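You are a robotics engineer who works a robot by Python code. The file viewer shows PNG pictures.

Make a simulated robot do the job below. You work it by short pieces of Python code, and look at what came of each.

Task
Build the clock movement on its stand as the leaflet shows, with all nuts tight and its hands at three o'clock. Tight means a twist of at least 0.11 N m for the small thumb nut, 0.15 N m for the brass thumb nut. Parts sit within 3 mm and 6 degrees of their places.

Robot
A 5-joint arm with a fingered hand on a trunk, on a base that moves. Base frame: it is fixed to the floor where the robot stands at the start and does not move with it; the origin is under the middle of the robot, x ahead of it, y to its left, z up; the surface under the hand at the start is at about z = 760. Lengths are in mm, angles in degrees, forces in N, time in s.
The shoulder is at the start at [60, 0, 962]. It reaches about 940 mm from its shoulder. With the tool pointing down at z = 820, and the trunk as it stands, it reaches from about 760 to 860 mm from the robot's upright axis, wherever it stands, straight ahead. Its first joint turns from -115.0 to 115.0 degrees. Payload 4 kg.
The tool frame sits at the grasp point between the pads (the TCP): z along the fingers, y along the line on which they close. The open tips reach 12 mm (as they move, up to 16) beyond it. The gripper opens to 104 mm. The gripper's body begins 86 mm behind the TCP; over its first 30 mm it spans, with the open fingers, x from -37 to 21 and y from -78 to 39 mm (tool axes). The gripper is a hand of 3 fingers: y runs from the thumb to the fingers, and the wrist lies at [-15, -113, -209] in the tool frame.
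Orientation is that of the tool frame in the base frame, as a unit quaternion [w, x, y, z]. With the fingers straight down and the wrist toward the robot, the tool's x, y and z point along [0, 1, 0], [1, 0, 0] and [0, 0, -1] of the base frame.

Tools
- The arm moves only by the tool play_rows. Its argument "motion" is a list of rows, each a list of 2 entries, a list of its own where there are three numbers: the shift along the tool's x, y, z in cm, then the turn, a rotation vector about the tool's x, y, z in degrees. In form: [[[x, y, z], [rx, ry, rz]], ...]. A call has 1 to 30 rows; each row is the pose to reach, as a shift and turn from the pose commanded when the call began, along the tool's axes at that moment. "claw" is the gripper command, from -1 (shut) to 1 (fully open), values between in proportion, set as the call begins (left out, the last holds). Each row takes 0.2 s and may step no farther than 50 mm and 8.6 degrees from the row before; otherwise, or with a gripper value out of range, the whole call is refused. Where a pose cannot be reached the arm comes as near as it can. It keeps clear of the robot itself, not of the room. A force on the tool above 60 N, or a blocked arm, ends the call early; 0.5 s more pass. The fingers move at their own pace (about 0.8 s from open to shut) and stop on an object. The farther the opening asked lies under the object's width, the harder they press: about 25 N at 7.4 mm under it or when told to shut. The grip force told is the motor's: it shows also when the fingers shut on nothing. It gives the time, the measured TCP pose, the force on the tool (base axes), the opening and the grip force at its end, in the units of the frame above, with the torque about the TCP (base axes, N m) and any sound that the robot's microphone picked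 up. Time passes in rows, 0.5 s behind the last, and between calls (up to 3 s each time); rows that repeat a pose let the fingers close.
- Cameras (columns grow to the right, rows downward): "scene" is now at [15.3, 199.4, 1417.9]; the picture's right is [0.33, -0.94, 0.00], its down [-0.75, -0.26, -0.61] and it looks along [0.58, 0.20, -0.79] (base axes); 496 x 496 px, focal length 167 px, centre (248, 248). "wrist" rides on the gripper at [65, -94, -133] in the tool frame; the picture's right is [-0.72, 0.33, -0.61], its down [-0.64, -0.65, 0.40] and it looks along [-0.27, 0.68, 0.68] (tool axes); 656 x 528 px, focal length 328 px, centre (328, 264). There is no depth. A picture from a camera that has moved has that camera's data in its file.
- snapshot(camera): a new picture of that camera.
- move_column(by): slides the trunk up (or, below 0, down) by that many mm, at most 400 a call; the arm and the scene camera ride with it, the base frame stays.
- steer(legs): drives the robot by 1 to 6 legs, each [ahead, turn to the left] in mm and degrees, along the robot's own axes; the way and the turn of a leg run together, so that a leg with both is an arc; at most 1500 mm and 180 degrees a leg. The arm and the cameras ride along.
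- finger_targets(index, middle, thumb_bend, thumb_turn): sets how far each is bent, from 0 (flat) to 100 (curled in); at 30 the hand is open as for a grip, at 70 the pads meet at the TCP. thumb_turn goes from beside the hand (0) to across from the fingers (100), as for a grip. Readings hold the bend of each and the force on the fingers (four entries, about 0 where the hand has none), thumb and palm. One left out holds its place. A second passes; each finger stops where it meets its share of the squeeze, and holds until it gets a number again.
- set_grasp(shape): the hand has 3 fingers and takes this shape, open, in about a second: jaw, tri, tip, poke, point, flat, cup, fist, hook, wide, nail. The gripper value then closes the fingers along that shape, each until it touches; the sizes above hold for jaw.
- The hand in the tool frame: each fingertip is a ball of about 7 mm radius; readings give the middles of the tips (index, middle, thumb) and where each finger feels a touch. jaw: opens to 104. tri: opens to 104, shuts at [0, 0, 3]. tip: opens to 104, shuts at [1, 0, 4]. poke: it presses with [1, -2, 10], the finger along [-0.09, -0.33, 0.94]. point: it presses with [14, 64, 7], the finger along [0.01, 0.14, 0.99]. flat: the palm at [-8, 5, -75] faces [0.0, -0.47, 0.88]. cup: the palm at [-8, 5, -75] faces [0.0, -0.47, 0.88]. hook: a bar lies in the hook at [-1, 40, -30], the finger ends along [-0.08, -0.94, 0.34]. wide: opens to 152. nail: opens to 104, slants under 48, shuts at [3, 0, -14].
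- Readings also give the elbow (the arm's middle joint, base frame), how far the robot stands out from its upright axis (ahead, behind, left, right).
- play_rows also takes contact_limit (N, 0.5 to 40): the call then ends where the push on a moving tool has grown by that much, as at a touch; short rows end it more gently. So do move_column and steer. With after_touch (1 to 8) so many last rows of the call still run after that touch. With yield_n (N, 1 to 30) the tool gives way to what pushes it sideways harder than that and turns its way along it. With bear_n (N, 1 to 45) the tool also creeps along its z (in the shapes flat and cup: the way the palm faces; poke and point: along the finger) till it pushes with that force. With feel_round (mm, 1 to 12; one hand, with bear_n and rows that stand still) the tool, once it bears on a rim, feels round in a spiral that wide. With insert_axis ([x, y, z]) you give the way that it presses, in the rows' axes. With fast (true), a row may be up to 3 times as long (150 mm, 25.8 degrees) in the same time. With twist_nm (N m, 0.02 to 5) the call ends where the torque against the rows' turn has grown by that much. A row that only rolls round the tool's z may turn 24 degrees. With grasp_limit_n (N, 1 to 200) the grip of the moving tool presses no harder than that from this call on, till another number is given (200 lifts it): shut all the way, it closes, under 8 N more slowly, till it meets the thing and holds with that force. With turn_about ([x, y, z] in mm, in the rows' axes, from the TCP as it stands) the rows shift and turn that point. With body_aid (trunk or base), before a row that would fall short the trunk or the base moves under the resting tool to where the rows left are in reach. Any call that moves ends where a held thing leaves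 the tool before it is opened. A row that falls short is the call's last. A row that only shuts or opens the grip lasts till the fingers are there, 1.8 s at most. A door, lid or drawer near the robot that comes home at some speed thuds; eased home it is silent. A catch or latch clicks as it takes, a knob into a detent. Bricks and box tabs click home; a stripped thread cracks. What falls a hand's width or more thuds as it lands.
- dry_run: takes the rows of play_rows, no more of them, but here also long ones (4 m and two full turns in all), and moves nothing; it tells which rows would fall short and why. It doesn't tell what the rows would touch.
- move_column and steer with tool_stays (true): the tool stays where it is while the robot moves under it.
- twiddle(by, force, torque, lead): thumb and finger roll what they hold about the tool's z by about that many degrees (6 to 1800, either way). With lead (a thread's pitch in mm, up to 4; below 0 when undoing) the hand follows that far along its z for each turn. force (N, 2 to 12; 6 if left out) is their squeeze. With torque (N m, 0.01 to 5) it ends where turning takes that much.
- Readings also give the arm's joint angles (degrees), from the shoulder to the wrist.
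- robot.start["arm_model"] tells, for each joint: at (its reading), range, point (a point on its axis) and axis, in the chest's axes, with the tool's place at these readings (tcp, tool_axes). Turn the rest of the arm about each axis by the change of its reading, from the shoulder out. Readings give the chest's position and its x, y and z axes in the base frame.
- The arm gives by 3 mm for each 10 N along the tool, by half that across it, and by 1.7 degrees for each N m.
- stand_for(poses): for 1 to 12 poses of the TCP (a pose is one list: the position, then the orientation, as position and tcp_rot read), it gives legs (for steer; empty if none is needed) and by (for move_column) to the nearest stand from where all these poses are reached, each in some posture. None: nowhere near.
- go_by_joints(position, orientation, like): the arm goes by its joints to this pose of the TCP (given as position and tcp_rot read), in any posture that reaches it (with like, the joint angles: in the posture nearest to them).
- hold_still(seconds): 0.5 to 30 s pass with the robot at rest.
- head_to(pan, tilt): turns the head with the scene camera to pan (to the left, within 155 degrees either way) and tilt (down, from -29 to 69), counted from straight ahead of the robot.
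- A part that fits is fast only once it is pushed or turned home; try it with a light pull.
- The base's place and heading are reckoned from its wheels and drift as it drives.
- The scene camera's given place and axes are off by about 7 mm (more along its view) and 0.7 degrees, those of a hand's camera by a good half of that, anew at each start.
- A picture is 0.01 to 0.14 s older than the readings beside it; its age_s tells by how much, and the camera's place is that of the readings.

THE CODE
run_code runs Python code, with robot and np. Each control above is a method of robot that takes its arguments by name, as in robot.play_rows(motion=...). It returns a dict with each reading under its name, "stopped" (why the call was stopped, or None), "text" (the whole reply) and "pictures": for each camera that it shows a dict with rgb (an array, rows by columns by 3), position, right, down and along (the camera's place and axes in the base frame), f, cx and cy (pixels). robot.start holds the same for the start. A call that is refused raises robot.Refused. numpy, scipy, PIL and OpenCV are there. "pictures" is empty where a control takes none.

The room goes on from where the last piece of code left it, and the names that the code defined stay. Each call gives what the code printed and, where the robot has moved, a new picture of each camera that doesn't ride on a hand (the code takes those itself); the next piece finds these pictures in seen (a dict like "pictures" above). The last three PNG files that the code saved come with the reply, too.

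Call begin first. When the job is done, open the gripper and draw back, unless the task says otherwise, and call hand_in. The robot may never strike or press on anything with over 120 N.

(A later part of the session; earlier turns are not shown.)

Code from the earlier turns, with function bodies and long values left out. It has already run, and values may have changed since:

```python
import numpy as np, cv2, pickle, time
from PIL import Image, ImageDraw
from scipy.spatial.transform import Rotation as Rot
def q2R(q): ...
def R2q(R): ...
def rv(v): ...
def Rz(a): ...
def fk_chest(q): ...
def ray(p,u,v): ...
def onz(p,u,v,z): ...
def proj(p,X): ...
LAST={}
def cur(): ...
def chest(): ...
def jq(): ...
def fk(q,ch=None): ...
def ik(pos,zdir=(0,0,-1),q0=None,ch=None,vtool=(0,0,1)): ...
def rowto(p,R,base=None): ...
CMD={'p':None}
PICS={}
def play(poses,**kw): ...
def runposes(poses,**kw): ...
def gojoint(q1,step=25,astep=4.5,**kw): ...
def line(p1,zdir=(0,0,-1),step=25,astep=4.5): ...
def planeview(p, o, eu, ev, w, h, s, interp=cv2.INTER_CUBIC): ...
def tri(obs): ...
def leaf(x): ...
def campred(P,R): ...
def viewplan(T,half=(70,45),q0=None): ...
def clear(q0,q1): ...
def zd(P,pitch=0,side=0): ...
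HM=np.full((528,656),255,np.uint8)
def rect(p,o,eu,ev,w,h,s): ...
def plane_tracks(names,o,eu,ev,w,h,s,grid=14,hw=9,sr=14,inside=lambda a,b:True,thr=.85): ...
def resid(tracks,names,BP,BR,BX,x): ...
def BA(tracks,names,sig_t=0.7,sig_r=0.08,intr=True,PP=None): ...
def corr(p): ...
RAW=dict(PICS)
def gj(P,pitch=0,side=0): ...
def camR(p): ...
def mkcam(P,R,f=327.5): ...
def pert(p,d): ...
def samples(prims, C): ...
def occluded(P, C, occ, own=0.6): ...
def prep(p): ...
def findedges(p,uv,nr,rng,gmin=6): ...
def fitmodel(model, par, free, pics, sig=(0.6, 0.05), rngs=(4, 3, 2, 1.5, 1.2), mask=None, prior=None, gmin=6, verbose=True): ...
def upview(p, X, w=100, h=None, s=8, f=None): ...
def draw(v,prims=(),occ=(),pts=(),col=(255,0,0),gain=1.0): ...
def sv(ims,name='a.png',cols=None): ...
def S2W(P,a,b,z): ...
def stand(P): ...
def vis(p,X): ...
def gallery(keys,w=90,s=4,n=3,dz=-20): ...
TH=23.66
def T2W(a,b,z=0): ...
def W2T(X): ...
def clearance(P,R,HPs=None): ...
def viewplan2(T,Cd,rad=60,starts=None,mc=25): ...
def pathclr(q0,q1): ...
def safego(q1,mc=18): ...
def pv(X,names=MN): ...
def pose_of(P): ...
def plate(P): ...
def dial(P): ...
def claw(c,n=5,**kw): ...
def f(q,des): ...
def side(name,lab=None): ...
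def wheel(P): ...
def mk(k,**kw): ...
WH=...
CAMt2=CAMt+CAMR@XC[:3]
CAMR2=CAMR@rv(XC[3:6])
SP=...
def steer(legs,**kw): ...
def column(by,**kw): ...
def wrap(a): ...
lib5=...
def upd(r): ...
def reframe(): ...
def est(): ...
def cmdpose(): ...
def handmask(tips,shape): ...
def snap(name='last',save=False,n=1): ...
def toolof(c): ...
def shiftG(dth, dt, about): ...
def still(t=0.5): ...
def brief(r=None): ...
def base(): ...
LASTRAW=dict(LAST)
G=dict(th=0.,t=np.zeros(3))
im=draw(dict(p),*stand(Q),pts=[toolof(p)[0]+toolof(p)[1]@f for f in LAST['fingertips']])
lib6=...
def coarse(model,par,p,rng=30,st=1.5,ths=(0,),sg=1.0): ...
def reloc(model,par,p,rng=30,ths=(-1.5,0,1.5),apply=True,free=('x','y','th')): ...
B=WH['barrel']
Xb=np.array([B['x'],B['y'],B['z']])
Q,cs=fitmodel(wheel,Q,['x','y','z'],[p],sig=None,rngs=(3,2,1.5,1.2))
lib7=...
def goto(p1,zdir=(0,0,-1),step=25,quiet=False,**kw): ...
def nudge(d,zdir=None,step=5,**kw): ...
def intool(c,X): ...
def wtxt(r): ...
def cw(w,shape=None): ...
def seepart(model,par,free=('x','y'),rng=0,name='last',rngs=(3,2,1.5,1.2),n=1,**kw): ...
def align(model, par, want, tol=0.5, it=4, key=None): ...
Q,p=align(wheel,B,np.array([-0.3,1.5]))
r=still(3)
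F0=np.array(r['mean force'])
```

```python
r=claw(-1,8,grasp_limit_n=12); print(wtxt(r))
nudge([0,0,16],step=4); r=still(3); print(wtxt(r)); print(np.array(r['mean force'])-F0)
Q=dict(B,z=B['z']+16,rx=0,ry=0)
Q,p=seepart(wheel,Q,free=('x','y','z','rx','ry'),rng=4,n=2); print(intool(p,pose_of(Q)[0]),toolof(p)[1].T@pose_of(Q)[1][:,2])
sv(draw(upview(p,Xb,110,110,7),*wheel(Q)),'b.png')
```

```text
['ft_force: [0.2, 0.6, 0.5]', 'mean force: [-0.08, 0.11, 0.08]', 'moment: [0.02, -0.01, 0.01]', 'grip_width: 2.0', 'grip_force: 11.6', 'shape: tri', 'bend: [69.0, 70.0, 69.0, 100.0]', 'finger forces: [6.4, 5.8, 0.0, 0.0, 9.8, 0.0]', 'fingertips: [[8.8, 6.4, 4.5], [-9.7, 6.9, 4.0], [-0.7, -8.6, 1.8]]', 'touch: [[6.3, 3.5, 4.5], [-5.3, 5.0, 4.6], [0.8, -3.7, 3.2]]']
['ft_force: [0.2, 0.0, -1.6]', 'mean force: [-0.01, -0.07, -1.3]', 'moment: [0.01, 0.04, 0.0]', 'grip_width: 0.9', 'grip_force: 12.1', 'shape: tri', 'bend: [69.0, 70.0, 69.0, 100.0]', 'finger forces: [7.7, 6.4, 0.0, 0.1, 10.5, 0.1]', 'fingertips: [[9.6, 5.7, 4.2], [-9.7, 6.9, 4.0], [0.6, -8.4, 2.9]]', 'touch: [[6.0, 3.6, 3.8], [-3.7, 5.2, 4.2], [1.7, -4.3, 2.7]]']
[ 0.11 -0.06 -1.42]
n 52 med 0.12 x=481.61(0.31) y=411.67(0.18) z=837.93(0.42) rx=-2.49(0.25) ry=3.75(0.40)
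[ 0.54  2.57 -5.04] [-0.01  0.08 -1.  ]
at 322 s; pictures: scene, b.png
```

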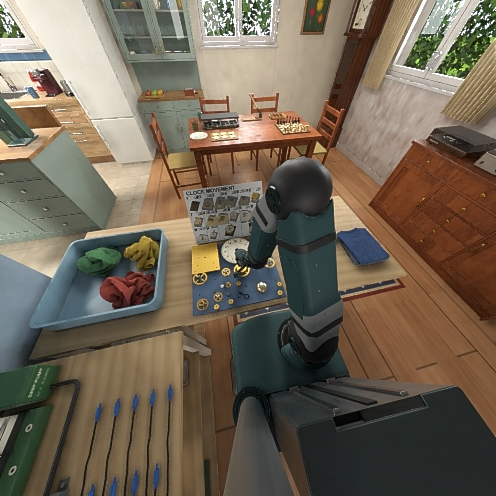

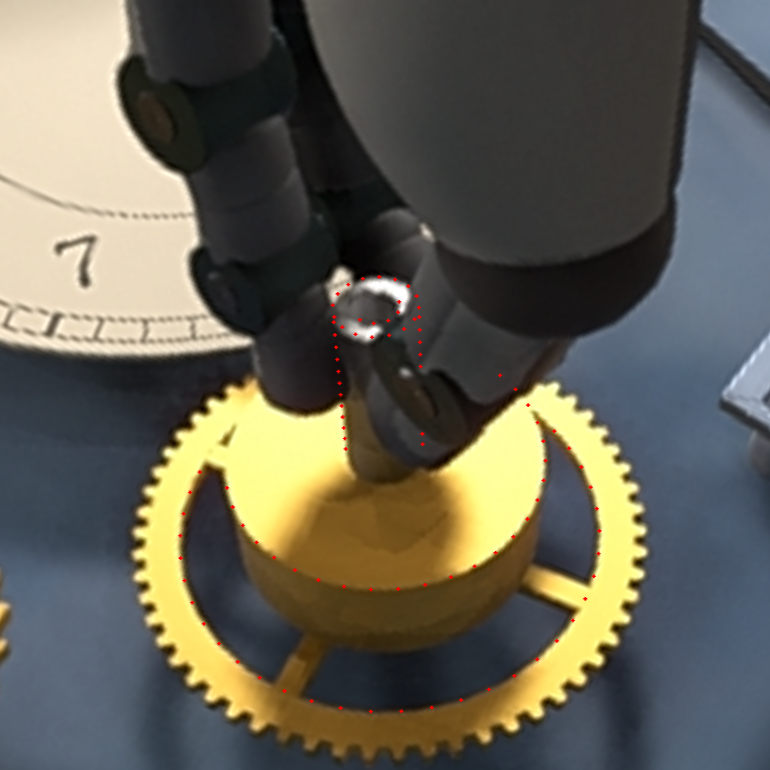

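```python
lib8=r'''
def wheel(P):
    o,R=pose_of(P); W=lambda z:o+R@np.array([0,0,z],float)
    pr=[('circ',W(0),P['r'],24,R),('circ',W(0),P['rb'],14,R)]; m=W(-P['L']/2); t=W(-P['h1']/2)
    oc=[(t[0],t[1],o[2]-P['h1'],o[2],P['r'])]
    if P['h1']>4: pr.append(('cyl',W(-1),W(-P['h1']+1),P['r'],int(P['h1']/1.5)))
    if P.get('ri'): pr.append(('circ',W(-P['hw']),P['ri'],110,R))
    if P.get('rd'): pr.append(('circ',W(-P['h1']),P['rd'],90,R)); m=W(-(P['hw']+P['h1'])/2); oc.append((m[0],m[1],o[2]-P['hw'],o[2]-P['h1']-1.5,P['rd']))
    if P.get('low'): pr.append(('cyl',W(-P['L']+1),W(-P['L']+P['low']),P['r'],int(P['low']/1.5)))
    return pr,oc
def setpose(P,o,R):
    Q=dict(P); Q['x'],Q['y'],Q['z']=o; u=R[:,2]; ax=np.cross([0,0,1],u); s=np.linalg.norm(ax)
    w=ax/max(s,1e-9)*np.degrees(np.arctan2(s,u[2])); Q['rx'],Q['ry']=w[:2]; M=rv(w).T@R; Q['th']=np.degrees(np.arctan2(M[1,0],M[0,0])); return Q
def sethold(model,Q,c):
    P,R=toolof(c); o,Ro=pose_of(Q); HELD.update(model=model,par=dict(Q),o=R.T@(o-P),R=R.T@Ro)
def heldpar(c=None):
    P,R=toolof(c) if c is not None else est(); return setpose(HELD['par'],P+R@HELD['o'],R@HELD['R'])
def heldfit(c,free=('x','y','z','rx','ry'),rngs=(3,2,1.5,1.2),prior=None,verbose=False):
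    Q,cs=fitmodel(HELD['model'],heldpar(c),list(free),[c],sig=None,rngs=rngs,prior=prior or dict(x=2,y=2,z=0.6,rx=3,ry=3,th=5),verbose=verbose); sethold(HELD['model'],Q,c); return Q
def locate(c,model=None,par=None,extra=(),rngs=(4,3,2,1.5,1.2)):
    model=model or stand; par=par or SP
    def m(P):
        pr,oc=model(P); return pr,list(oc)+list(extra)
    Q,cs=fitmodel(m,par,[],[c],sig=(1.0,0.06),rngs=rngs,verbose=False); d=cs[0]['position']-c['position']
    c.update(mkcam(cs[0]['position'],camR(cs[0]))); locate.d=d; locate.n=sum(len(a[1]) for a in fitmodel.data); return c
def wheelocc(Q):
    o,R=pose_of(Q); m=o+R@[0,0,-Q.get('hw',10)]; return [(m[0],m[1],m[2]-3,m[2],Q.get('ro',Q.get('ri',8)+8)),(o[0],o[1],o[2]-Q['L'],o[2],Q['r']+1)]+wheel(Q)[1]
def levelpose(X,pt):
    # tool pose at which the held part is upright and its point pt (part frame) is at X
    up=HELD['R'][:,2]; t=HELD['o']+HELD['R']@np.array(pt,float); P=np.array(X,float)+[0,0,30]; q=jq()
    for i in range(4):
        q,e=ik(P,(0,0,1),q0=q,vtool=up); R=fk(q)[1]; P=X-R@t
    assert e<0.5,e
    return P,R
def overlay(c,X,w=130,s=7,models=(),name='a.png',pts=(),h=None):
    v=upview(c,X,w,h or w,s)
    for (pr,oc),col in zip(models,[(255,0,0),(0,255,255),(0,255,0)]): v['rgb']=draw(v,pr,oc,col=col)
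    im=draw(v,pts=pts)
    if name: sv(im,name)
    return im
'''
HELD={}
open('lib8.py','w').write(lib8); exec(lib8)
for k in WH: WH[k]['L']={'minute':19.6,'cannon':32,'hour':25.3}.get(k,55.5)
Q['L']=55.5
sethold(wheel,Q,p); Q=heldfit(p,verbose=True); print(HELD['o'],HELD['R'][:,2])
nudge([0,0,130],step=15)
Xa=S2W(SP,SP['ba'],SP['bb'],839.5)
P,R=levelpose(Xa+[0,0,75],[0,0,-55.5]); goto(P,R[:,2],step=20)
P,R=levelpose(Xa+[0,0,12],[0,0,-55.5]); goto(P,R[:,2],step=15)
def look_held(Xa,pt,occf=wheelocc,model=None,par=None,free=('x','y','z','rx','ry')):
    still(); c=snap(n=2); locate(c,model,par,extra=occf(heldpar(c))); Q=heldfit(c,free); o,R=pose_of(Q); e=o+R@np.array(pt,float)-Xa
    print(' off(T)',W2T(e),'tilt(T)',np.degrees(W2T(R[:,2])[:2]),'th %.1f'%wrap(Q.get('th',0)-SP['th']),'held',HELD['o'],'loc',locate.d,locate.n,'med %.2f'%fitmodel.med); return c,Q,e
c,Q,e=look_held(Xa,[0,0,-55.5]); overlay(c,Xa,170,6,[stand(SP),wheel(Q)]);
```

```text
n 126 med 0.10 x=481.53(0.18) y=411.64(0.12) z=837.97(0.23) rx=-2.45(0.16) ry=3.65(0.25)
[ 0.57  2.49 -5.08] [-0.01  0.08 -1.  ]
t329 T [ 812.1 -140.9  964.1] yaw -20.9 z [0.067, -0.03, -0.997] F [0.1, 0.1, -0.8] M [0.02, -0.01, 0.0] w 0.9 gf 12.1 stop None {'touch': [[5.6, 3.3, 4.2], [-3.7, 5.0, 4.2], [0.8, -4.1, 3.3]]}
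t330 T [ 813.  -143.9  902.8] yaw -20.9 z [0.069, -0.034, -0.997] F [-0.7, -0.1, -1.2] M [0.01, 0.04, -0.03] w 0.4 gf 11.9 stop None {'touch': [[7.3, 4.9, 3.7], [-4.4, 4.9, 3.9], [1.1, -1.9, 2.9]]}
 off(T) [-2.53 -1.26 11.58] tilt(T) [4.73 0.19] th -59.1 held [ 1.59  4.84 -5.09] loc [ 0.51  0.34 -1.35] 423 med 0.11
at 331 s; pictures: scene, a.png
```

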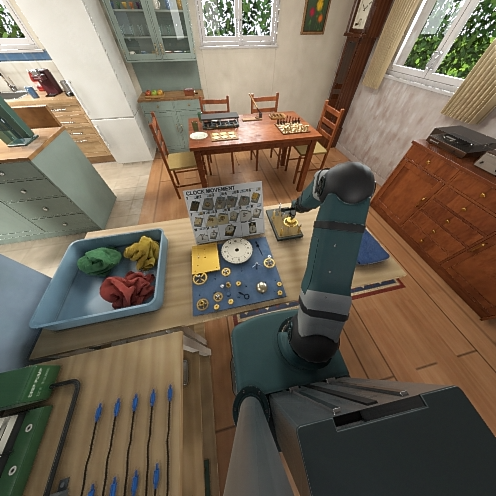

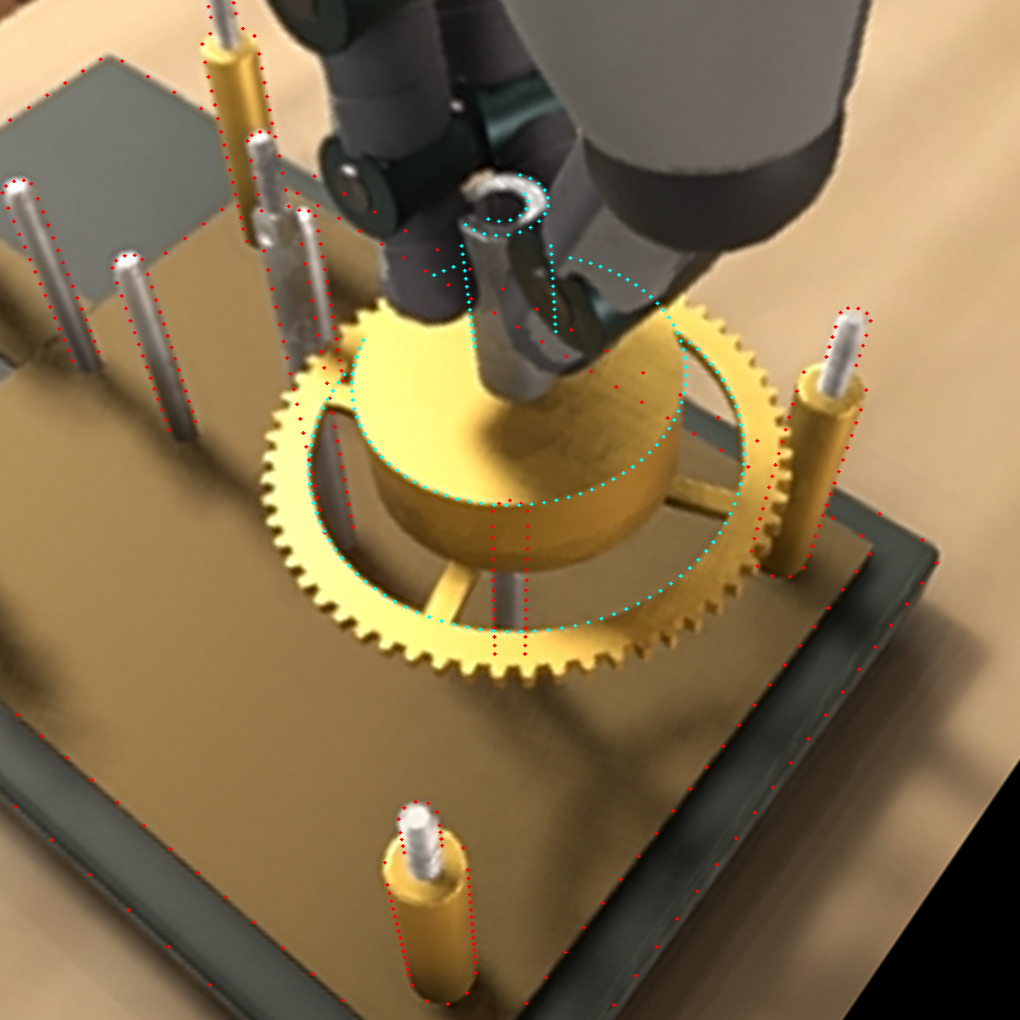

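```python
r=claw(-1,3,grasp_limit_n=7); print(wtxt(r))
for i in range(3):
    c,Q,e=look_held(Xa,[0,0,-55.5]); r=still(1)
print(wtxt(r))
```

```text
['ft_force: [-0.4, 0.6, -1.4]', 'mean force: [-0.3, -0.46, -1.32]', 'moment: [-0.02, -0.02, 0.01]', 'grip_width: 1.4', 'grip_force: 7.6', 'shape: tri', 'bend: [68.0, 71.0, 69.0, 100.0]', 'finger forces: [6.7, 5.1, 0.1, 0.0, 5.8, 0.0]', 'fingertips: [[8.9, 8.4, 5.5], [-9.2, 6.4, 3.0], [-1.0, -7.2, 1.7]]', 'touch: [[5.8, 4.4, 3.7], [-5.4, 4.7, 3.6], [1.2, -1.9, 3.0]]']
 off(T) [-2.03 -1.84 11.45] tilt(T) [3.81 0.93] th -59.1 held [ 1.57  4.37 -5.05] loc [ 0.45  0.34 -1.34] 423 med 0.14
 off(T) [-1.69 -1.95 11.43] tilt(T) [2.99 1.19] th -59.1 held [ 1.54  3.91 -5.09] loc [ 0.45  0.33 -1.35] 419 med 0.13
 off(T) [-1.68 -1.97 11.41] tilt(T) [3.   1.21] th -59.1 held [ 1.55  3.92 -5.07] loc [ 0.46  0.4  -1.31] 423 med 0.13
['ft_force: [0.3, 0.5, -1.6]', 'mean force: [0.05, -0.29, -1.48]', 'moment: [-0.04, 0.01, 0.01]', 'grip_width: 0.0', 'grip_force: 6.7', 'shape: tri', 'bend: [67.0, 70.0, 69.0, 100.0]', 'finger forces: [7.2, 6.4, 0.0, 0.0, 5.1, 0.0]', 'fingertips: [[10.0, 7.1, 4.9], [-9.2, 6.4, 3.0], [-0.7, -7.8, 1.7]]', 'touch: [[6.9, 5.6, 4.9], [-3.5, 5.2, 4.9], [0.8, -2.1, 3.1]]']
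at 336 s; pictures: scene
```

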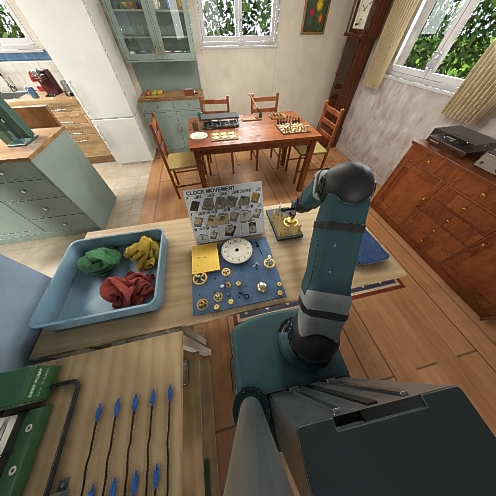

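```python
def servo_step(c,X,pt,gain=1.0,**kw):
    Pd,Rd=levelpose(X,pt); Pm,Rm=toolof(c); Pc,Rc=cmdpose()
    z=Rc[:,2]+gain*(Rd[:,2]-Rm[:,2])
    return goto(Pc+gain*(Pd-Pm),z,step=5,quiet=True,**kw)
def servo(X,pt,tol=0.45,ttol=0.8,it=6,**kw):
    for i in range(it):
        c,Q,e=look_held(X,pt,**kw); tl=np.degrees(np.linalg.norm(pose_of(Q)[1][:2,2]))
        if (np.linalg.norm(e[:2])<tol and abs(e[2])<2 and tl<ttol) or i==it-1: break
        r=servo_step(c,X,pt,1.0 if np.linalg.norm(e)>2 else 0.7,contact_limit=3)
        if r['stopped']: print(r['stopped']); break
    return c,Q,e
c,Q,e=servo(Xa+[0,0,10]+T2W(-0.5,0),[0,0,-55.5],tol=0.8,it=3)
c,Q,e=servo(Xa+[0,0,3],[0,0,-55.5])
overlay(c,Xa,170,6,[stand(SP),wheel(Q)]); brief()
```

```text
off(T) [-1.2  -1.99  1.34] tilt(T) [3.11 1.19] th -59.1 held [ 1.55  4.01 -4.99] loc [ 0.46  0.32 -1.31] 430 med 0.14
 off(T) [-1.38  0.54 -0.09] tilt(T) [ 0.44 -0.22] th -61.5 held [ 1.49  4.   -5.08] loc [-0.29 -0.2  -0.87] 422 med 0.10
 off(T) [-1.65  1.1   0.08] tilt(T) [ 1.12 -0.26] th -61.5 held [ 1.5   3.99 -5.01] loc [-0.3   0.24 -0.71] 411 med 0.11
 off(T) [-2.16  1.16  7.19] tilt(T) [ 1.13 -0.31] th -61.5 held [ 1.5   3.97 -5.1 ] loc [-0.26  0.28 -0.71] 407 med 0.11
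 off(T) [ 0.56 -0.25 -0.7 ] tilt(T) [ 0.18 -0.11] th -61.6 held [ 1.48  4.04 -5.04] loc [ 0.08  0.19 -0.45] 416 med 0.13
 off(T) [ 0.41  0.17 -0.22] tilt(T) [-0.38 -0.41] th -61.6 held [ 1.3   4.18 -4.81] loc [-0.15 -0.16 -0.96] 415 med 0.12
t342 T [ 812.2 -142.6  894.1] yaw -23.7 z [0.148, -0.028, -0.989] F [-0.19, -0.02, -1.23] M [0.02, 0.0, 0.0] w 0.0 gf 6.7 stop None {'touch': [[5.8, 4.5, 5.4], [-4.0, 4.7, 5.4], [0.4, -1.7, 3.3]]}
at 342 s; pictures: scene, a.png
```

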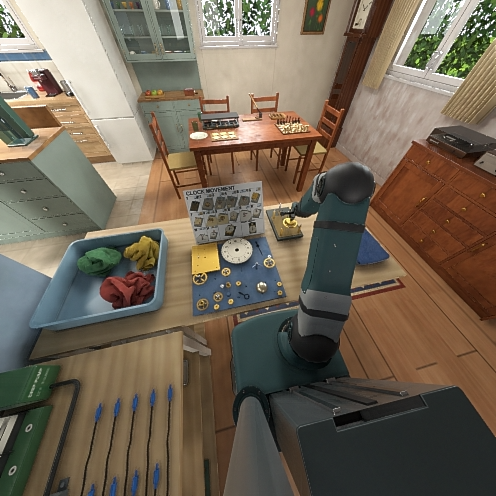

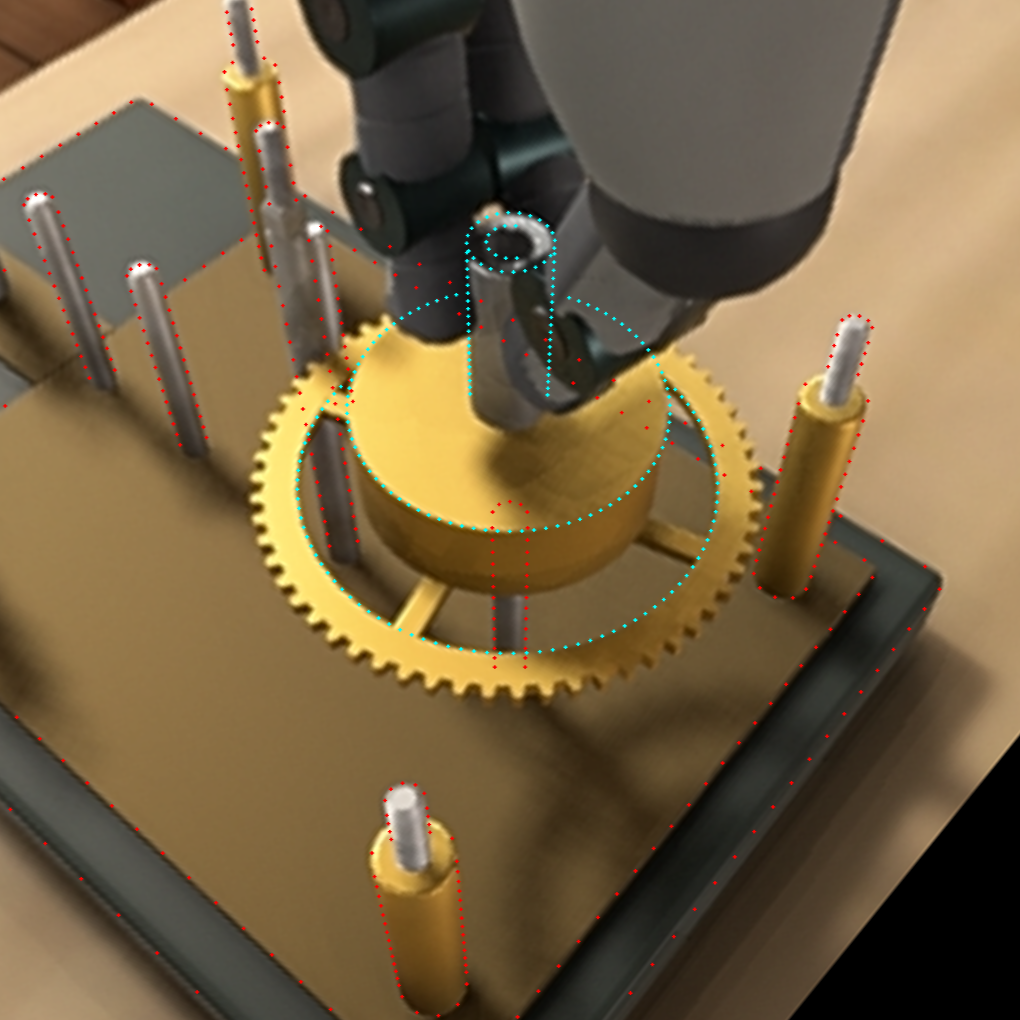

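```python
for dz in (-12,-14):
    r=nudge([0,0,dz],step=2,contact_limit=3); brief()
    c,Q,e=look_held(Xa,[0,0,-55.5])
    if r['stopped']: break
overlay(c,Xa,170,6,[stand(SP),wheel(Q)]); brief()
```

```text
STOPPED stopped in row 5: the force on the tool changed by as much as was asked; the commanded pose now lies on the row's line, as far along as the tool got
t344 T [ 813.1 -142.7  889.7] yaw -23.7 z [0.15, -0.028, -0.988] F [-0.8, -0.5, -1.0] M [-0.02, -0.01, 0.01] w 0.0 gf 6.9 stop stopped in row 5: the force on the tool changed by as much as was asked; the commanded pose now lies on the row's line, as far along as the tool got {'touch': [[6.5, 5.9, 4.8], [-4.4, 5.6, 4.3], [-0.7, -2.9, 2.5]], 'stopped in row 5': "the force on the tool changed by as much as was asked; the commanded pose now lies on the row's line, as far along as the tool got"}
 off(T) [ 1.82 -0.14 -0.43] tilt(T) [-1.37 -0.  ] th -61.6 held [ 1.4   4.22 -5.13] loc [ 0.19 -0.01  0.24] 431 med 0.10
t344 T [ 812.7 -142.2  889.5] yaw -23.7 z [0.15, -0.028, -0.988] F [0.19, 0.03, -0.7] M [0.0, -0.02, -0.02] w 0.0 gf 7.4 stop None {'touch': [[6.2, 6.1, 5.1], [-3.9, 5.5, 5.0], [1.3, -2.2, 3.3]]}
at 344 s; pictures: scene, a.png
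```

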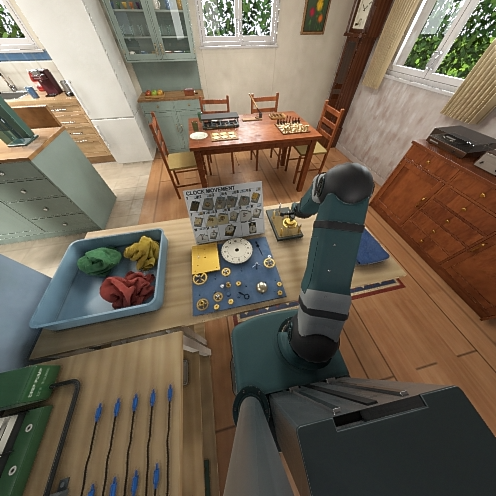

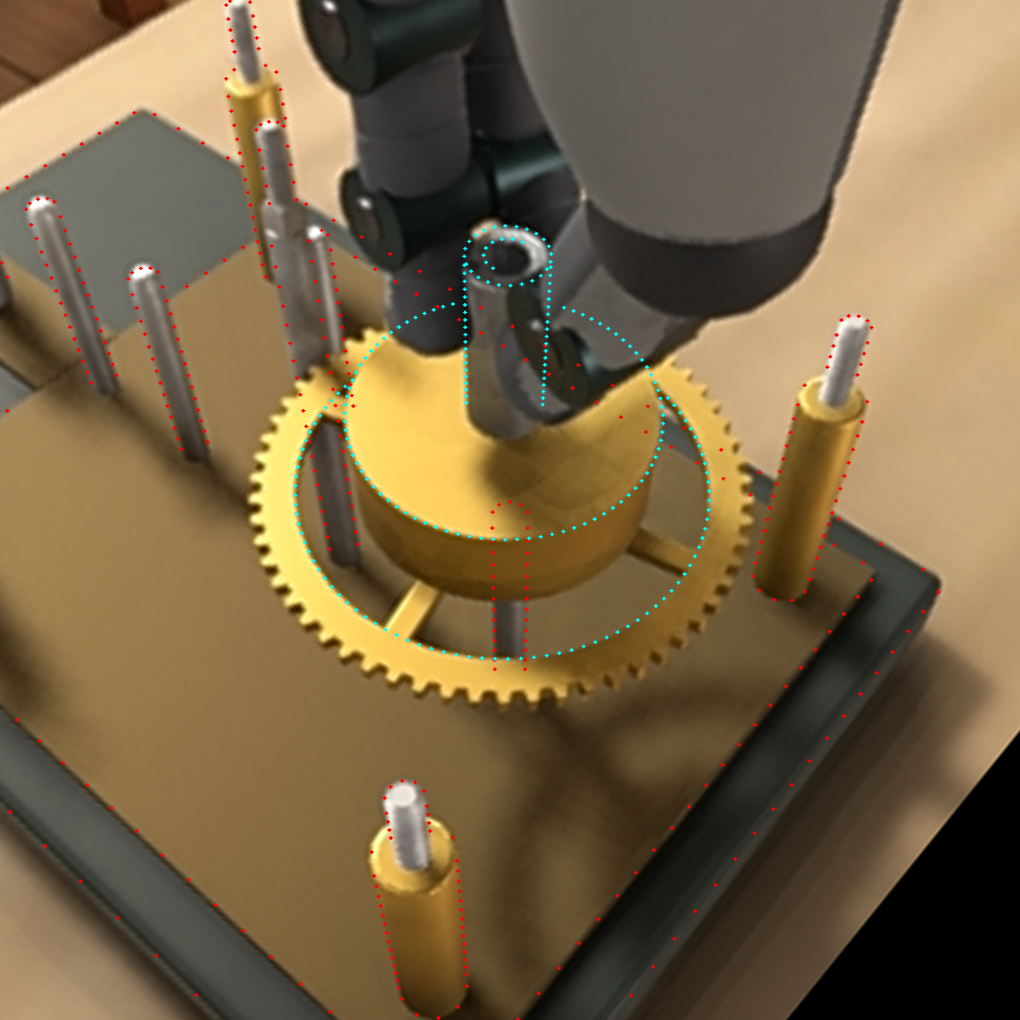

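```python
nudge([0,0,2.5]); 
c,Q,e=servo(Xa+[0,0,1.0],[0,0,-55.5],tol=0.35,ttol=1.2)
for i in range(6):
    r=nudge([-0.6*e[0],-0.6*e[1],-1.0],contact_limit=2.5)
    c,Q,e=look_held(Xa,[0,0,-55.5]); print('   F',LAST['mean force'])
    if r['stopped']: break
```

```text
off(T) [ 0.8  -0.03  1.16] tilt(T) [ 0.04 -0.24] th -61.6 held [ 1.51  4.52 -4.95] loc [-0.11 -0.12 -0.57] 419 med 0.12
 off(T) [-0.01  0.14 -0.41] tilt(T) [ 0.09 -0.19] th -61.6 held [ 1.49  4.55 -4.86] loc [ 0.53  0.27 -0.55] 424 med 0.13
 off(T) [ 0.18  0.11 -1.04] tilt(T) [-0.   -0.16] th -61.6 held [ 1.46  4.51 -4.86] loc [ 0.3   0.21 -1.06] 428 med 0.13
   F [-0.21, 0.08, -1.69]
 off(T) [ 0.38  0.02 -1.83] tilt(T) [ 0.04 -0.25] th -61.6 held [ 1.46  4.54 -4.84] loc [ 0.35  0.47 -0.99] 420 med 0.12
   F [-0.42, 0.39, -1.06]
 off(T) [ 0.55  0.   -2.75] tilt(T) [ 0.09 -0.28] th -61.6 held [ 1.44  4.52 -4.84] loc [ 0.36  0.35 -1.24] 431 med 0.11
   F [-0.07, 0.1, -1.27]
 off(T) [-0.58  0.57 -3.23] tilt(T) [ 0.55 -0.82] th -61.6 held [ 1.34  4.73 -4.8 ] loc [-0.06  0.41 -0.68] 430 med 0.13
   F [-0.58, -0.05, -1.47]
 off(T) [-0.47 -0.07 -4.22] tilt(T) [ 0.57 -1.15] th -61.7 held [ 1.3   4.8  -4.85] loc [ 0.06  0.06 -0.24] 421 med 0.12
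   F [0.25, -0.09, -0.99]
 off(T) [-0.5   0.04 -5.37] tilt(T) [ 1.6  -0.51] th -61.6 held [ 1.58  4.67 -5.02] loc [ 0.53 -0.22 -0.95] 425 med 0.13
   F [0.04, 0.1, -1.31]
at 353 s; pictures: scene
```

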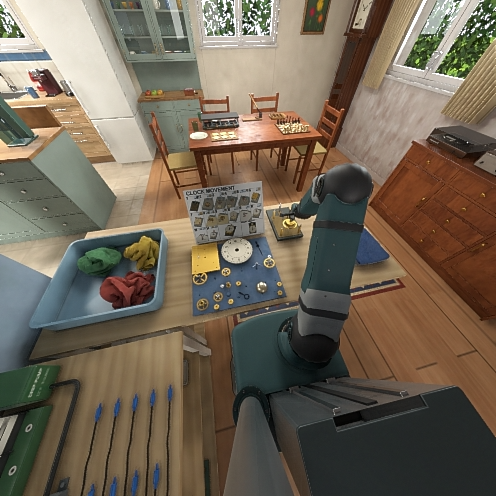

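```python
def slide(Xa,L,zend,st=6,lim=3,**kw):
    # Xa: pin tip; lower until the hub's lower end is at zend or a touch
    for i in range(40):
        c,Q,e=look_held(Xa,[0,0,-L],**kw); o=pose_of(Q)[0]; rem=o[2]-L-zend; print('   rem %.1f'%rem,'F',LAST['mean force'])
        if rem<0.4 or (i and r['stopped']): break
        d=-0.6*(o-Xa); d[2]=-min(st,rem+0.3)
        r=nudge(d,step=1.5 if rem<st+1 else 2.5,contact_limit=lim)
    return c,Q,rem
c,Q,rem=slide(Xa,55.5,784.6)
overlay(c,Xa,170,6,[stand(SP),wheel(Q)]); brief()
```

```text
off(T) [-0.52  0.06 -5.28] tilt(T) [ 1.62 -0.48] th -61.6 held [ 1.58  4.65 -5.05] loc [ 0.53 -0.16 -0.89] 421 med 0.14
   rem 49.6 F [-0.08, 0.24, -1.67]
 off(T) [ -0.39   0.03 -11.1 ] tilt(T) [ 0.45 -1.38] th -61.7 held [ 1.36  4.67 -4.98] loc [ 0.    0.35 -1.24] 424 med 0.12
   rem 43.8 F [0.2, 0.12, -1.27]
 off(T) [ -0.45   0.54 -17.55] tilt(T) [ 0.05 -0.14] th -61.6 held [ 1.59  4.43 -4.89] loc [ 0.12 -0.02 -1.17] 432 med 0.11
   rem 37.4 F [0.5, 0.22, -1.75]
 off(T) [ -0.48   0.62 -23.98] tilt(T) [ 0.41 -0.4 ] th -61.6 held [ 1.54  4.55 -4.83] loc [ 0.46  0.14 -0.15] 434 med 0.12
   rem 30.9 F [-0.22, -0.01, -1.32]
 off(T) [ -0.19   0.62 -29.37] tilt(T) [ 0.51 -0.43] th -61.6 held [ 1.58  4.64 -4.82] loc [ 0.17  0.22 -0.9 ] 429 med 0.12
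   rem 25.5 F [0.03, -0.13, -1.59]
 off(T) [ -0.4    0.54 -35.44] tilt(T) [ 1.07 -1.43] th -61.6 held [ 1.43  5.03 -4.84] loc [ 0.08  0.36 -1.34] 438 med 0.11
   rem 19.4 F [0.16, -0.45, -1.19]
 off(T) [ -0.45   0.56 -41.86] tilt(T) [ 0.86 -1.34] th -61.7 held [ 1.43  5.1  -4.69] loc [-0.04  0.18 -1.02] 440 med 0.13
   rem 13.0 F [-0.2, -0.18, -1.27]
 off(T) [ -0.01   0.78 -47.3 ] tilt(T) [ 0.67 -0.6 ] th -61.6 held [ 1.56  4.88 -4.82] loc [ 0.26  0.59 -0.66] 430 med 0.14
   rem 7.6 F [-0.1, -0.29, -1.19]
 off(T) [ -0.19   0.57 -53.43] tilt(T) [ 0.27 -0.24] th -61.6 held [ 1.65  4.68 -4.75] loc [-0.14  0.46 -1.  ] 425 med 0.14
   rem 1.5 F [0.11, -0.3, -1.44]
 off(T) [ -0.56   0.36 -55.68] tilt(T) [ 0.4  -0.11] th -61.6 held [ 1.74  5.18 -4.56] loc [0.19 0.85 0.08] 423 med 0.12
   rem -0.8 F [1.63, 0.18, -0.85]
t366 T [ 810.8 -141.9  834.8] yaw -23.7 z [0.15, -0.028, -0.988] F [1.63, 0.18, -0.85] M [0.01, 0.01, 0.0] w 0.9 gf 6.8 stop None {'touch': [[6.2, 6.0, 4.6], [-4.0, 5.6, 4.0], [0.7, -1.2, 3.5]]}
at 366 s; pictures: scene, a.png
```

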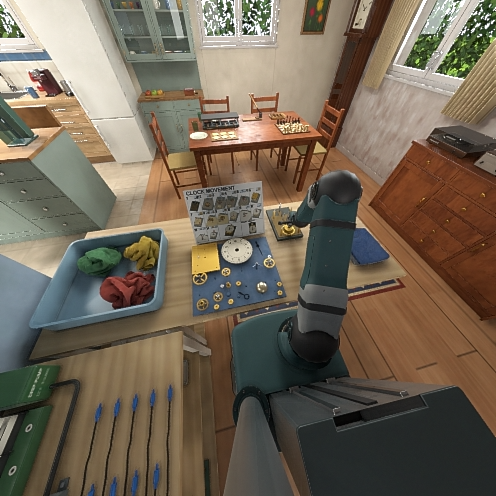

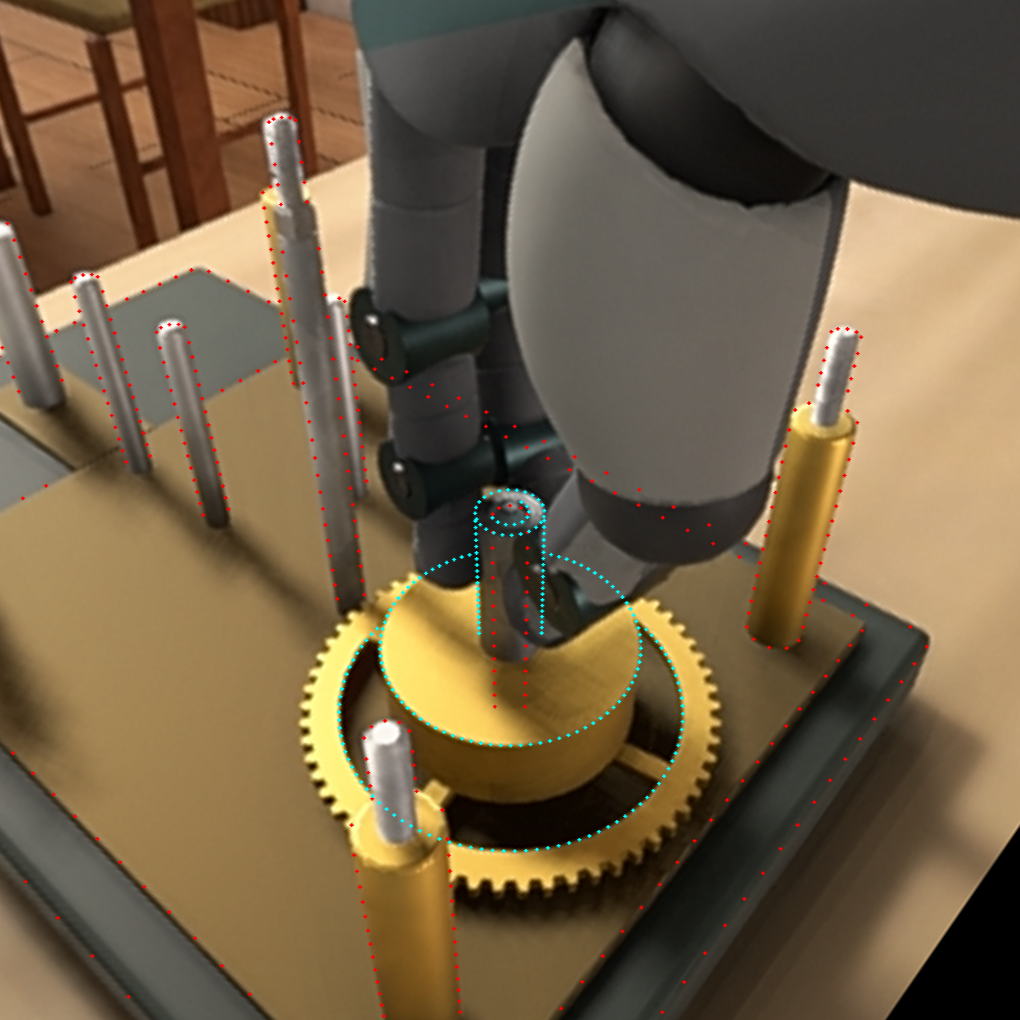

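```python
r=claw(cw(15),5); print(wtxt(r))
nudge([0,0,20],step=4,contact_limit=4); brief()
nudge([0,0,70],step=15,contact_limit=5); brief()
still(); c=snap(n=2); locate(c)
Q,cs=fitmodel(wheel,Q,['x','y','z','rx','ry'],[c],sig=None,rngs=(3,2,1.5,1.2)); print(W2T(pose_of(Q)[0]-Xa))
DONE={'barrel':dict(Q)}
overlay(c,Xa,170,5,[stand(SP),wheel(Q)]);
```

```text
['ft_force: [0.7, 0.4, -0.1]', 'mean force: [0.16, -0.24, -0.14]', 'moment: [0.01, -0.01, -0.03]', 'grip_width: 14.3', 'grip_force: 0.0', 'shape: tri', 'bend: [64.0, 64.0, 65.0, 100.0]', 'finger forces: [0.1, 0.0, 0.0, 0.1, 0.0, 0.0]', 'fingertips: [[9.4, 15.0, 3.8], [-8.8, 15.1, 3.6], [0.2, -15.1, 3.0]]']
t369 T [ 810.4 -143.   855. ] yaw -23.8 z [0.15, -0.029, -0.988] F [-0.2, 0.3, 0.4] M [-0.01, -0.01, 0.03] w 14.3 gf 0.1 stop None {}
t373 T [ 809.2 -141.4  924.6] yaw -23.7 z [0.15, -0.029, -0.988] F [-0.9, 0.1, -0.3] M [0.02, -0.01, 0.0] w 14.3 gf 0.0 stop None {}
n 237 med 0.12 x=803.56(0.15) y=197.09(0.09) z=839.00(0.28) rx=-0.03(0.12) ry=0.06(0.16)
[-0.18  0.29 -0.5 ]
at 373 s; pictures: scene, a.png
```

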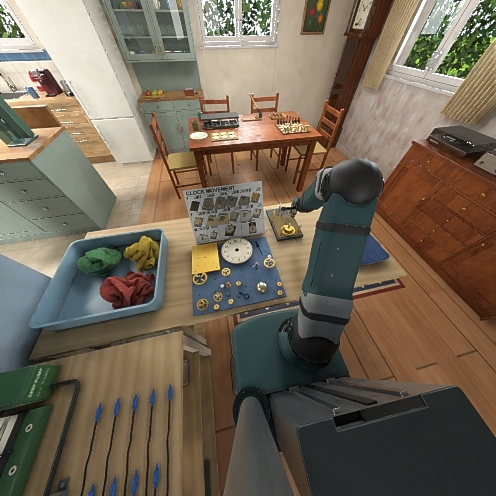

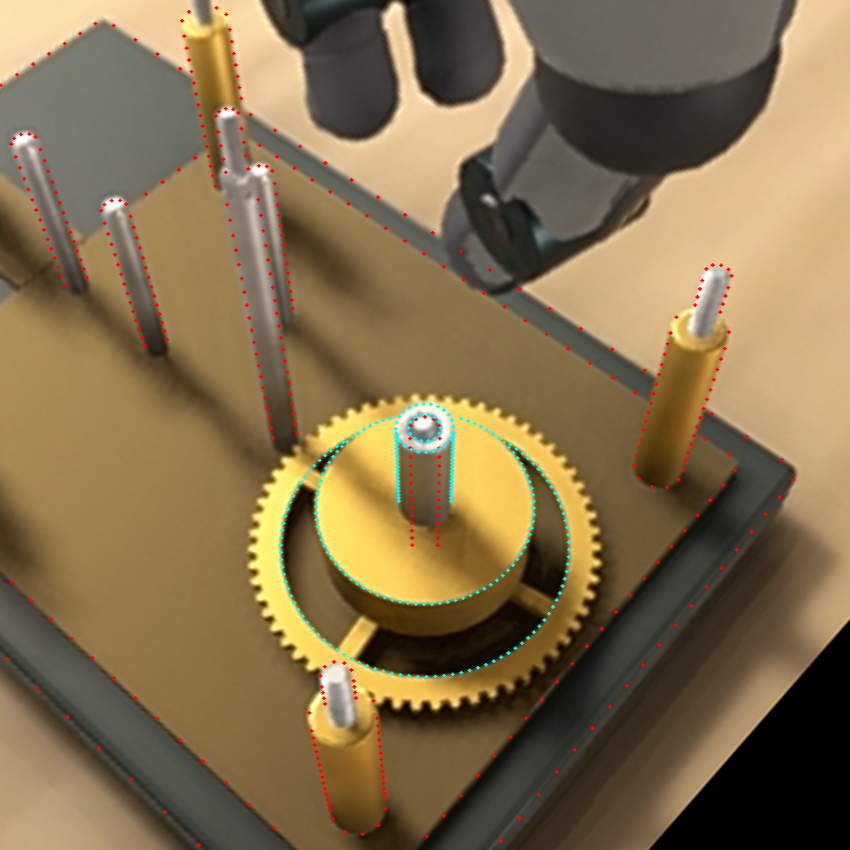

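```python
def pickwheel(k,depth=3.5,force=5,want=(-0.3,1.0),op=22,hover=40):
    B=WH[k]; X=pose_of(B)[0]; claw(cw(op),3)
    goto(X+[0,0,110],quiet=True); goto(X+[0,0,hover],step=15,quiet=True); still()
    Q,p=seepart(wheel,B,rng=8); print('moved',W2T(pose_of(Q)[0]-X)); B=Q
    t=intool(p,pose_of(Q)[0]); d=toolof(p)[1]@np.r_[t[:2]-want,0]; d[2]=-(t[2]-13); nudge(d,step=10)
    Q,p=align(wheel,B,np.array(want),tol=0.9,it=2)
    t=intool(p,pose_of(Q)[0]); r=nudge([0,0,-(t[2]+depth)],step=4,contact_limit=2.5); assert not r['stopped']
    Q,p=align(wheel,Q,np.array(want),tol=0.8,it=3)
    return Q,p
def closelift(Q,force=5,lift=14,model=None,free=('x','y','z','rx','ry')):
    model=model or wheel
    still(); sethold(model,dict(Q,rx=0,ry=0),snap())
    r=claw(-1,10,grasp_limit_n=force); print(wtxt(r))
    r=nudge([0,0,lift],step=3); r=still(1.5); print(wtxt(r))
    c=snap(n=2); heldfit(c,free,rngs=(6,5,4,3,2,1.5)); Q=heldfit(c,free,verbose=True); print(HELD['o'],HELD['R'][:,2]); return Q,c
goto(T2W(720,20,960),quiet=True)
Q,p=pickwheel('centre')
im1=overlay(p,pose_of(Q)[0]-[0,0,15],100,5,[wheel(Q)],None)
Q,c=closelift(Q)
sv([im1,overlay(c,pose_of(Q)[0]-[0,0,15],100,5,[wheel(Q)],None)])
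```

```text
n 146 med 0.19 x=387.44(0.05) y=598.78(0.04)
moved [0.1  0.29 0.  ]
 part in tool [-1.17  1.28 13.33] med 0.20
 part in tool [ 0.12  1.4  13.32] med 0.25
 part in tool [-0.25  0.47 -3.54] med 0.17
['ft_force: [-0.1, 0.9, -0.2]', 'mean force: [-0.11, 0.07, 0.07]', 'moment: [-0.01, -0.01, 0.03]', 'grip_width: 2.7', 'grip_force: 5.2', 'shape: tri', 'bend: [70.0, 68.0, 69.0, 100.0]', 'finger forces: [2.3, 2.9, 0.0, 0.1, 3.9, 0.0]', 'fingertips: [[8.6, 6.9, 3.6], [-9.0, 9.8, 3.9], [0.1, -8.7, 3.2]]', 'touch: [[3.7, 5.6, 4.0], [-5.1, 6.8, 4.1], [-0.7, -3.2, 3.3]]']
['ft_force: [0.2, -0.2, -0.7]', 'mean force: [0.04, 0.07, -0.75]', 'moment: [0.04, 0.02, 0.02]', 'grip_width: 2.6', 'grip_force: 4.8', 'shape: tri', 'bend: [69.0, 68.0, 69.0, 100.0]', 'finger forces: [2.2, 3.1, 0.0, 0.0, 4.1, 0.0]', 'fingertips: [[8.6, 6.9, 3.6], [-9.0, 9.8, 3.9], [0.1, -8.7, 3.2]]', 'touch: [[4.2, 5.9, 3.7], [-4.8, 7.0, 3.8], [-1.1, -2.1, 2.8]]']
n 58 med 0.09 x=389.48(0.32) y=600.95(0.14) z=836.00(0.43) rx=-2.92(0.40) ry=1.72(0.76)
[-1.13  3.59 -4.15] [-0.01  0.06 -1.  ]
at 393 s; pictures: scene, a.png
```

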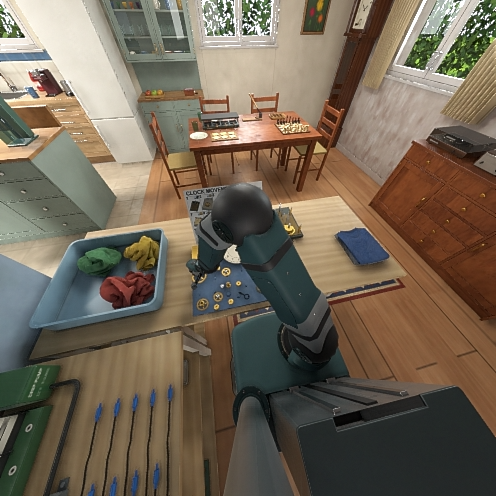

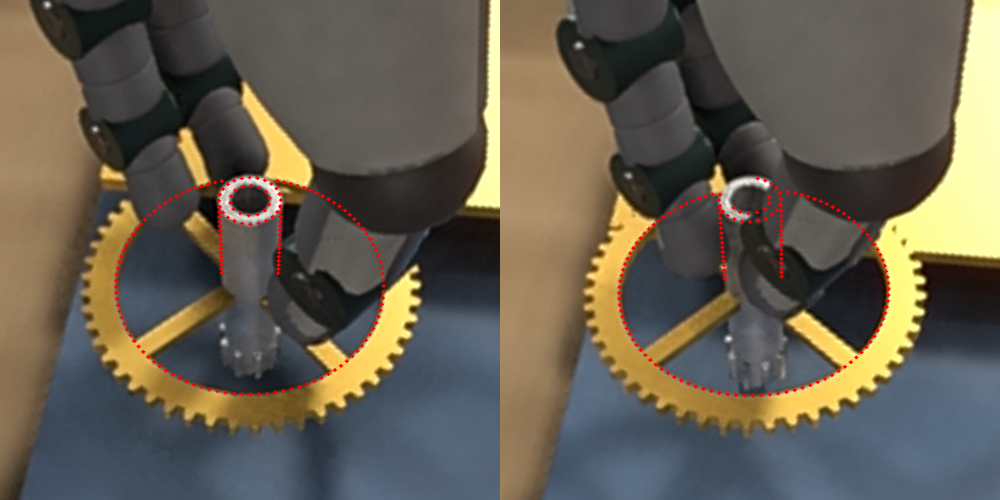

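```python
def thumbmask(tips,shape,mg=1):
    m=np.full((528,656),255,np.uint8); c=mkcam(CAMt2,CAMR2)
    cv2.fillPoly(m,[np.array([(400,205),(428,178),(656,220),(656,528),(600,528),(470,362),(375,402),(328,365),(345,300),(385,265)])],0)
    t=np.array(tips[2],float)
    if shape=='nail': ip=np.array([t[0],t[1]-24,-21]); mc=np.array([0,-40,-54.])
    else: ip=np.array([t[0],0.62*t[1]-19,t[2]-23]); mc=np.array([0,0.25*t[1]-32,-54.])
    for A,B,r0,r1 in((t,ip,8,9.5),(ip,mc,9.5,11)):
        for s_ in np.linspace(0,1,12):
            X=A*(1-s_)+B*s_; u=proj(c,X); cv2.circle(m,(int(u[0]),int(u[1])),int((r0*(1-s_)+r1*s_)*327.5/((X-CAMt2)@CAMR2[:,2])+mg),0,-1)
    return m
def heldfit(c,free=('x','y','z','rx','ry'),rngs=(3,2,1.5,1.2),prior=None,verbose=False):
    Q0=heldpar(c); c2=dict(c); st=c['state']; m=c['mask'].copy()
    if 'r' in Q0 and Q0['r']<15:
        u=proj(c,pose_of(Q0)[0]); k=np.zeros_like(m); cv2.circle(k,(int(u[0]),int(u[1])),int(Q0['r']*1.9+4),255,-1); m|=k&thumbmask(st['fingertips'],st['shape'])
    c2['mask']=m
    Q,cs=fitmodel(HELD['model'],Q0,list(free),[c2],sig=None,rngs=rngs,prior=prior or dict(x=2,y=2,z=0.6,rx=3,ry=3,th=5),verbose=verbose); sethold(HELD['model'],Q,c); return Q
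def wheel(P):
    o,R=pose_of(P); W=lambda z:o+R@np.array([0,0,z],float)
    pr=[('circ',W(0),P['r'],32,R),('circ',W(0),P['rb'],18,R)]; t=W(-P['h1']/2)
    oc=[(t[0],t[1],o[2]-P['h1'],o[2]-0.5,P['r']-0.5)]
    if P['h1']>4: pr.append(('cyl',W(-1),W(-P['h1']+1),P['r'],int(P['h1']/1.5)))
    if P.get('ri'): pr.append(('circ',W(-P['hw']),P['ri'],110,R))
    if P.get('rd'): pr.append(('circ',W(-P['h1']),P['rd'],90,R)); m=W(-(P['hw']+P['h1'])/2); oc.append((m[0],m[1],o[2]-P['hw'],o[2]-P['h1']-1.5,P['rd']))
    if P.get('low'): l0=P.get('low0',1); pr.append(('cyl',W(-P['L']+l0),W(-P['L']+P['low']),P['r'],int((P['low']-l0)/1.2)))
    return pr,oc
HELD['model']=wheel; HELD['par'].update(low0=11,low=25)
Q=heldfit(c,verbose=True); print(HELD['o'],HELD['R'][:,2])
nudge([0,0,110],step=15); goto(T2W(720,40,1000),quiet=True)
Xa=S2W(SP,0,0,893); L=55.3
P,R=levelpose(Xa+[0,0,40],[0,0,-L]); goto(P,R[:,2],step=20)
P,R=levelpose(Xa+[0,0,10],[0,0,-L]); goto(P,R[:,2],step=15)
def doneocc(): return [o for k,Q in DONE.items() if 'L' in Q for o in wheelocc(Q)]
occf=lambda Q: wheelocc(Q)+doneocc()
c,Q,e=servo(Xa+[0,0,6],[0,0,-L],tol=0.8,it=3,occf=occf)
overlay(c,Xa+[0,0,20],130,7,[stand(SP),wheel(Q)]);
```

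```text
n 114 med 0.13 x=389.27(0.15) y=600.93(0.10) z=836.36(0.22) rx=-3.19(0.22) ry=1.52(0.30)
[-0.95  3.48 -4.5 ] [-0.    0.06 -1.  ]
t402 T [ 859.3 -141.2  983.5] yaw -19.7 z [0.056, -0.021, -0.998] F [-0.2, -0.6, -0.3] M [0.01, 0.01, -0.04] w 3.1 gf 4.6 stop None {'touch': [[3.2, 5.9, 4.3], [-4.4, 7.4, 2.6], [0.0, -2.8, 3.3]]}
t402 T [ 857.9 -141.3  952.6] yaw -19.6 z [0.057, -0.023, -0.998] F [0.0, -0.3, -0.8] M [0.01, 0.05, -0.03] w 3.1 gf 5.1 stop None {'touch': [[2.8, 5.2, 4.1], [-4.9, 7.5, 3.2], [-0.8, -2.7, 3.0]]}
 off(T) [-0.96 -1.03  2.59] tilt(T) [-1.17  0.97] th -83.0 held [-1.15  2.61 -4.92] loc [-0.71  0.19 -1.  ] 402 med 0.14
 off(T) [ 0.05 -0.19  0.37] tilt(T) [1.   0.93] th -83.4 held [-0.92  2.77 -5.05] loc [ 0.28  0.24 -0.31] 391 med 0.17
 off(T) [-0.48 -0.36  0.55] tilt(T) [0.39 0.51] th -84.6 held [-0.94  2.7  -5.16] loc [-0.13  0.15 -0.92] 386 med 0.17
at 405 s; pictures: scene, a.png
```

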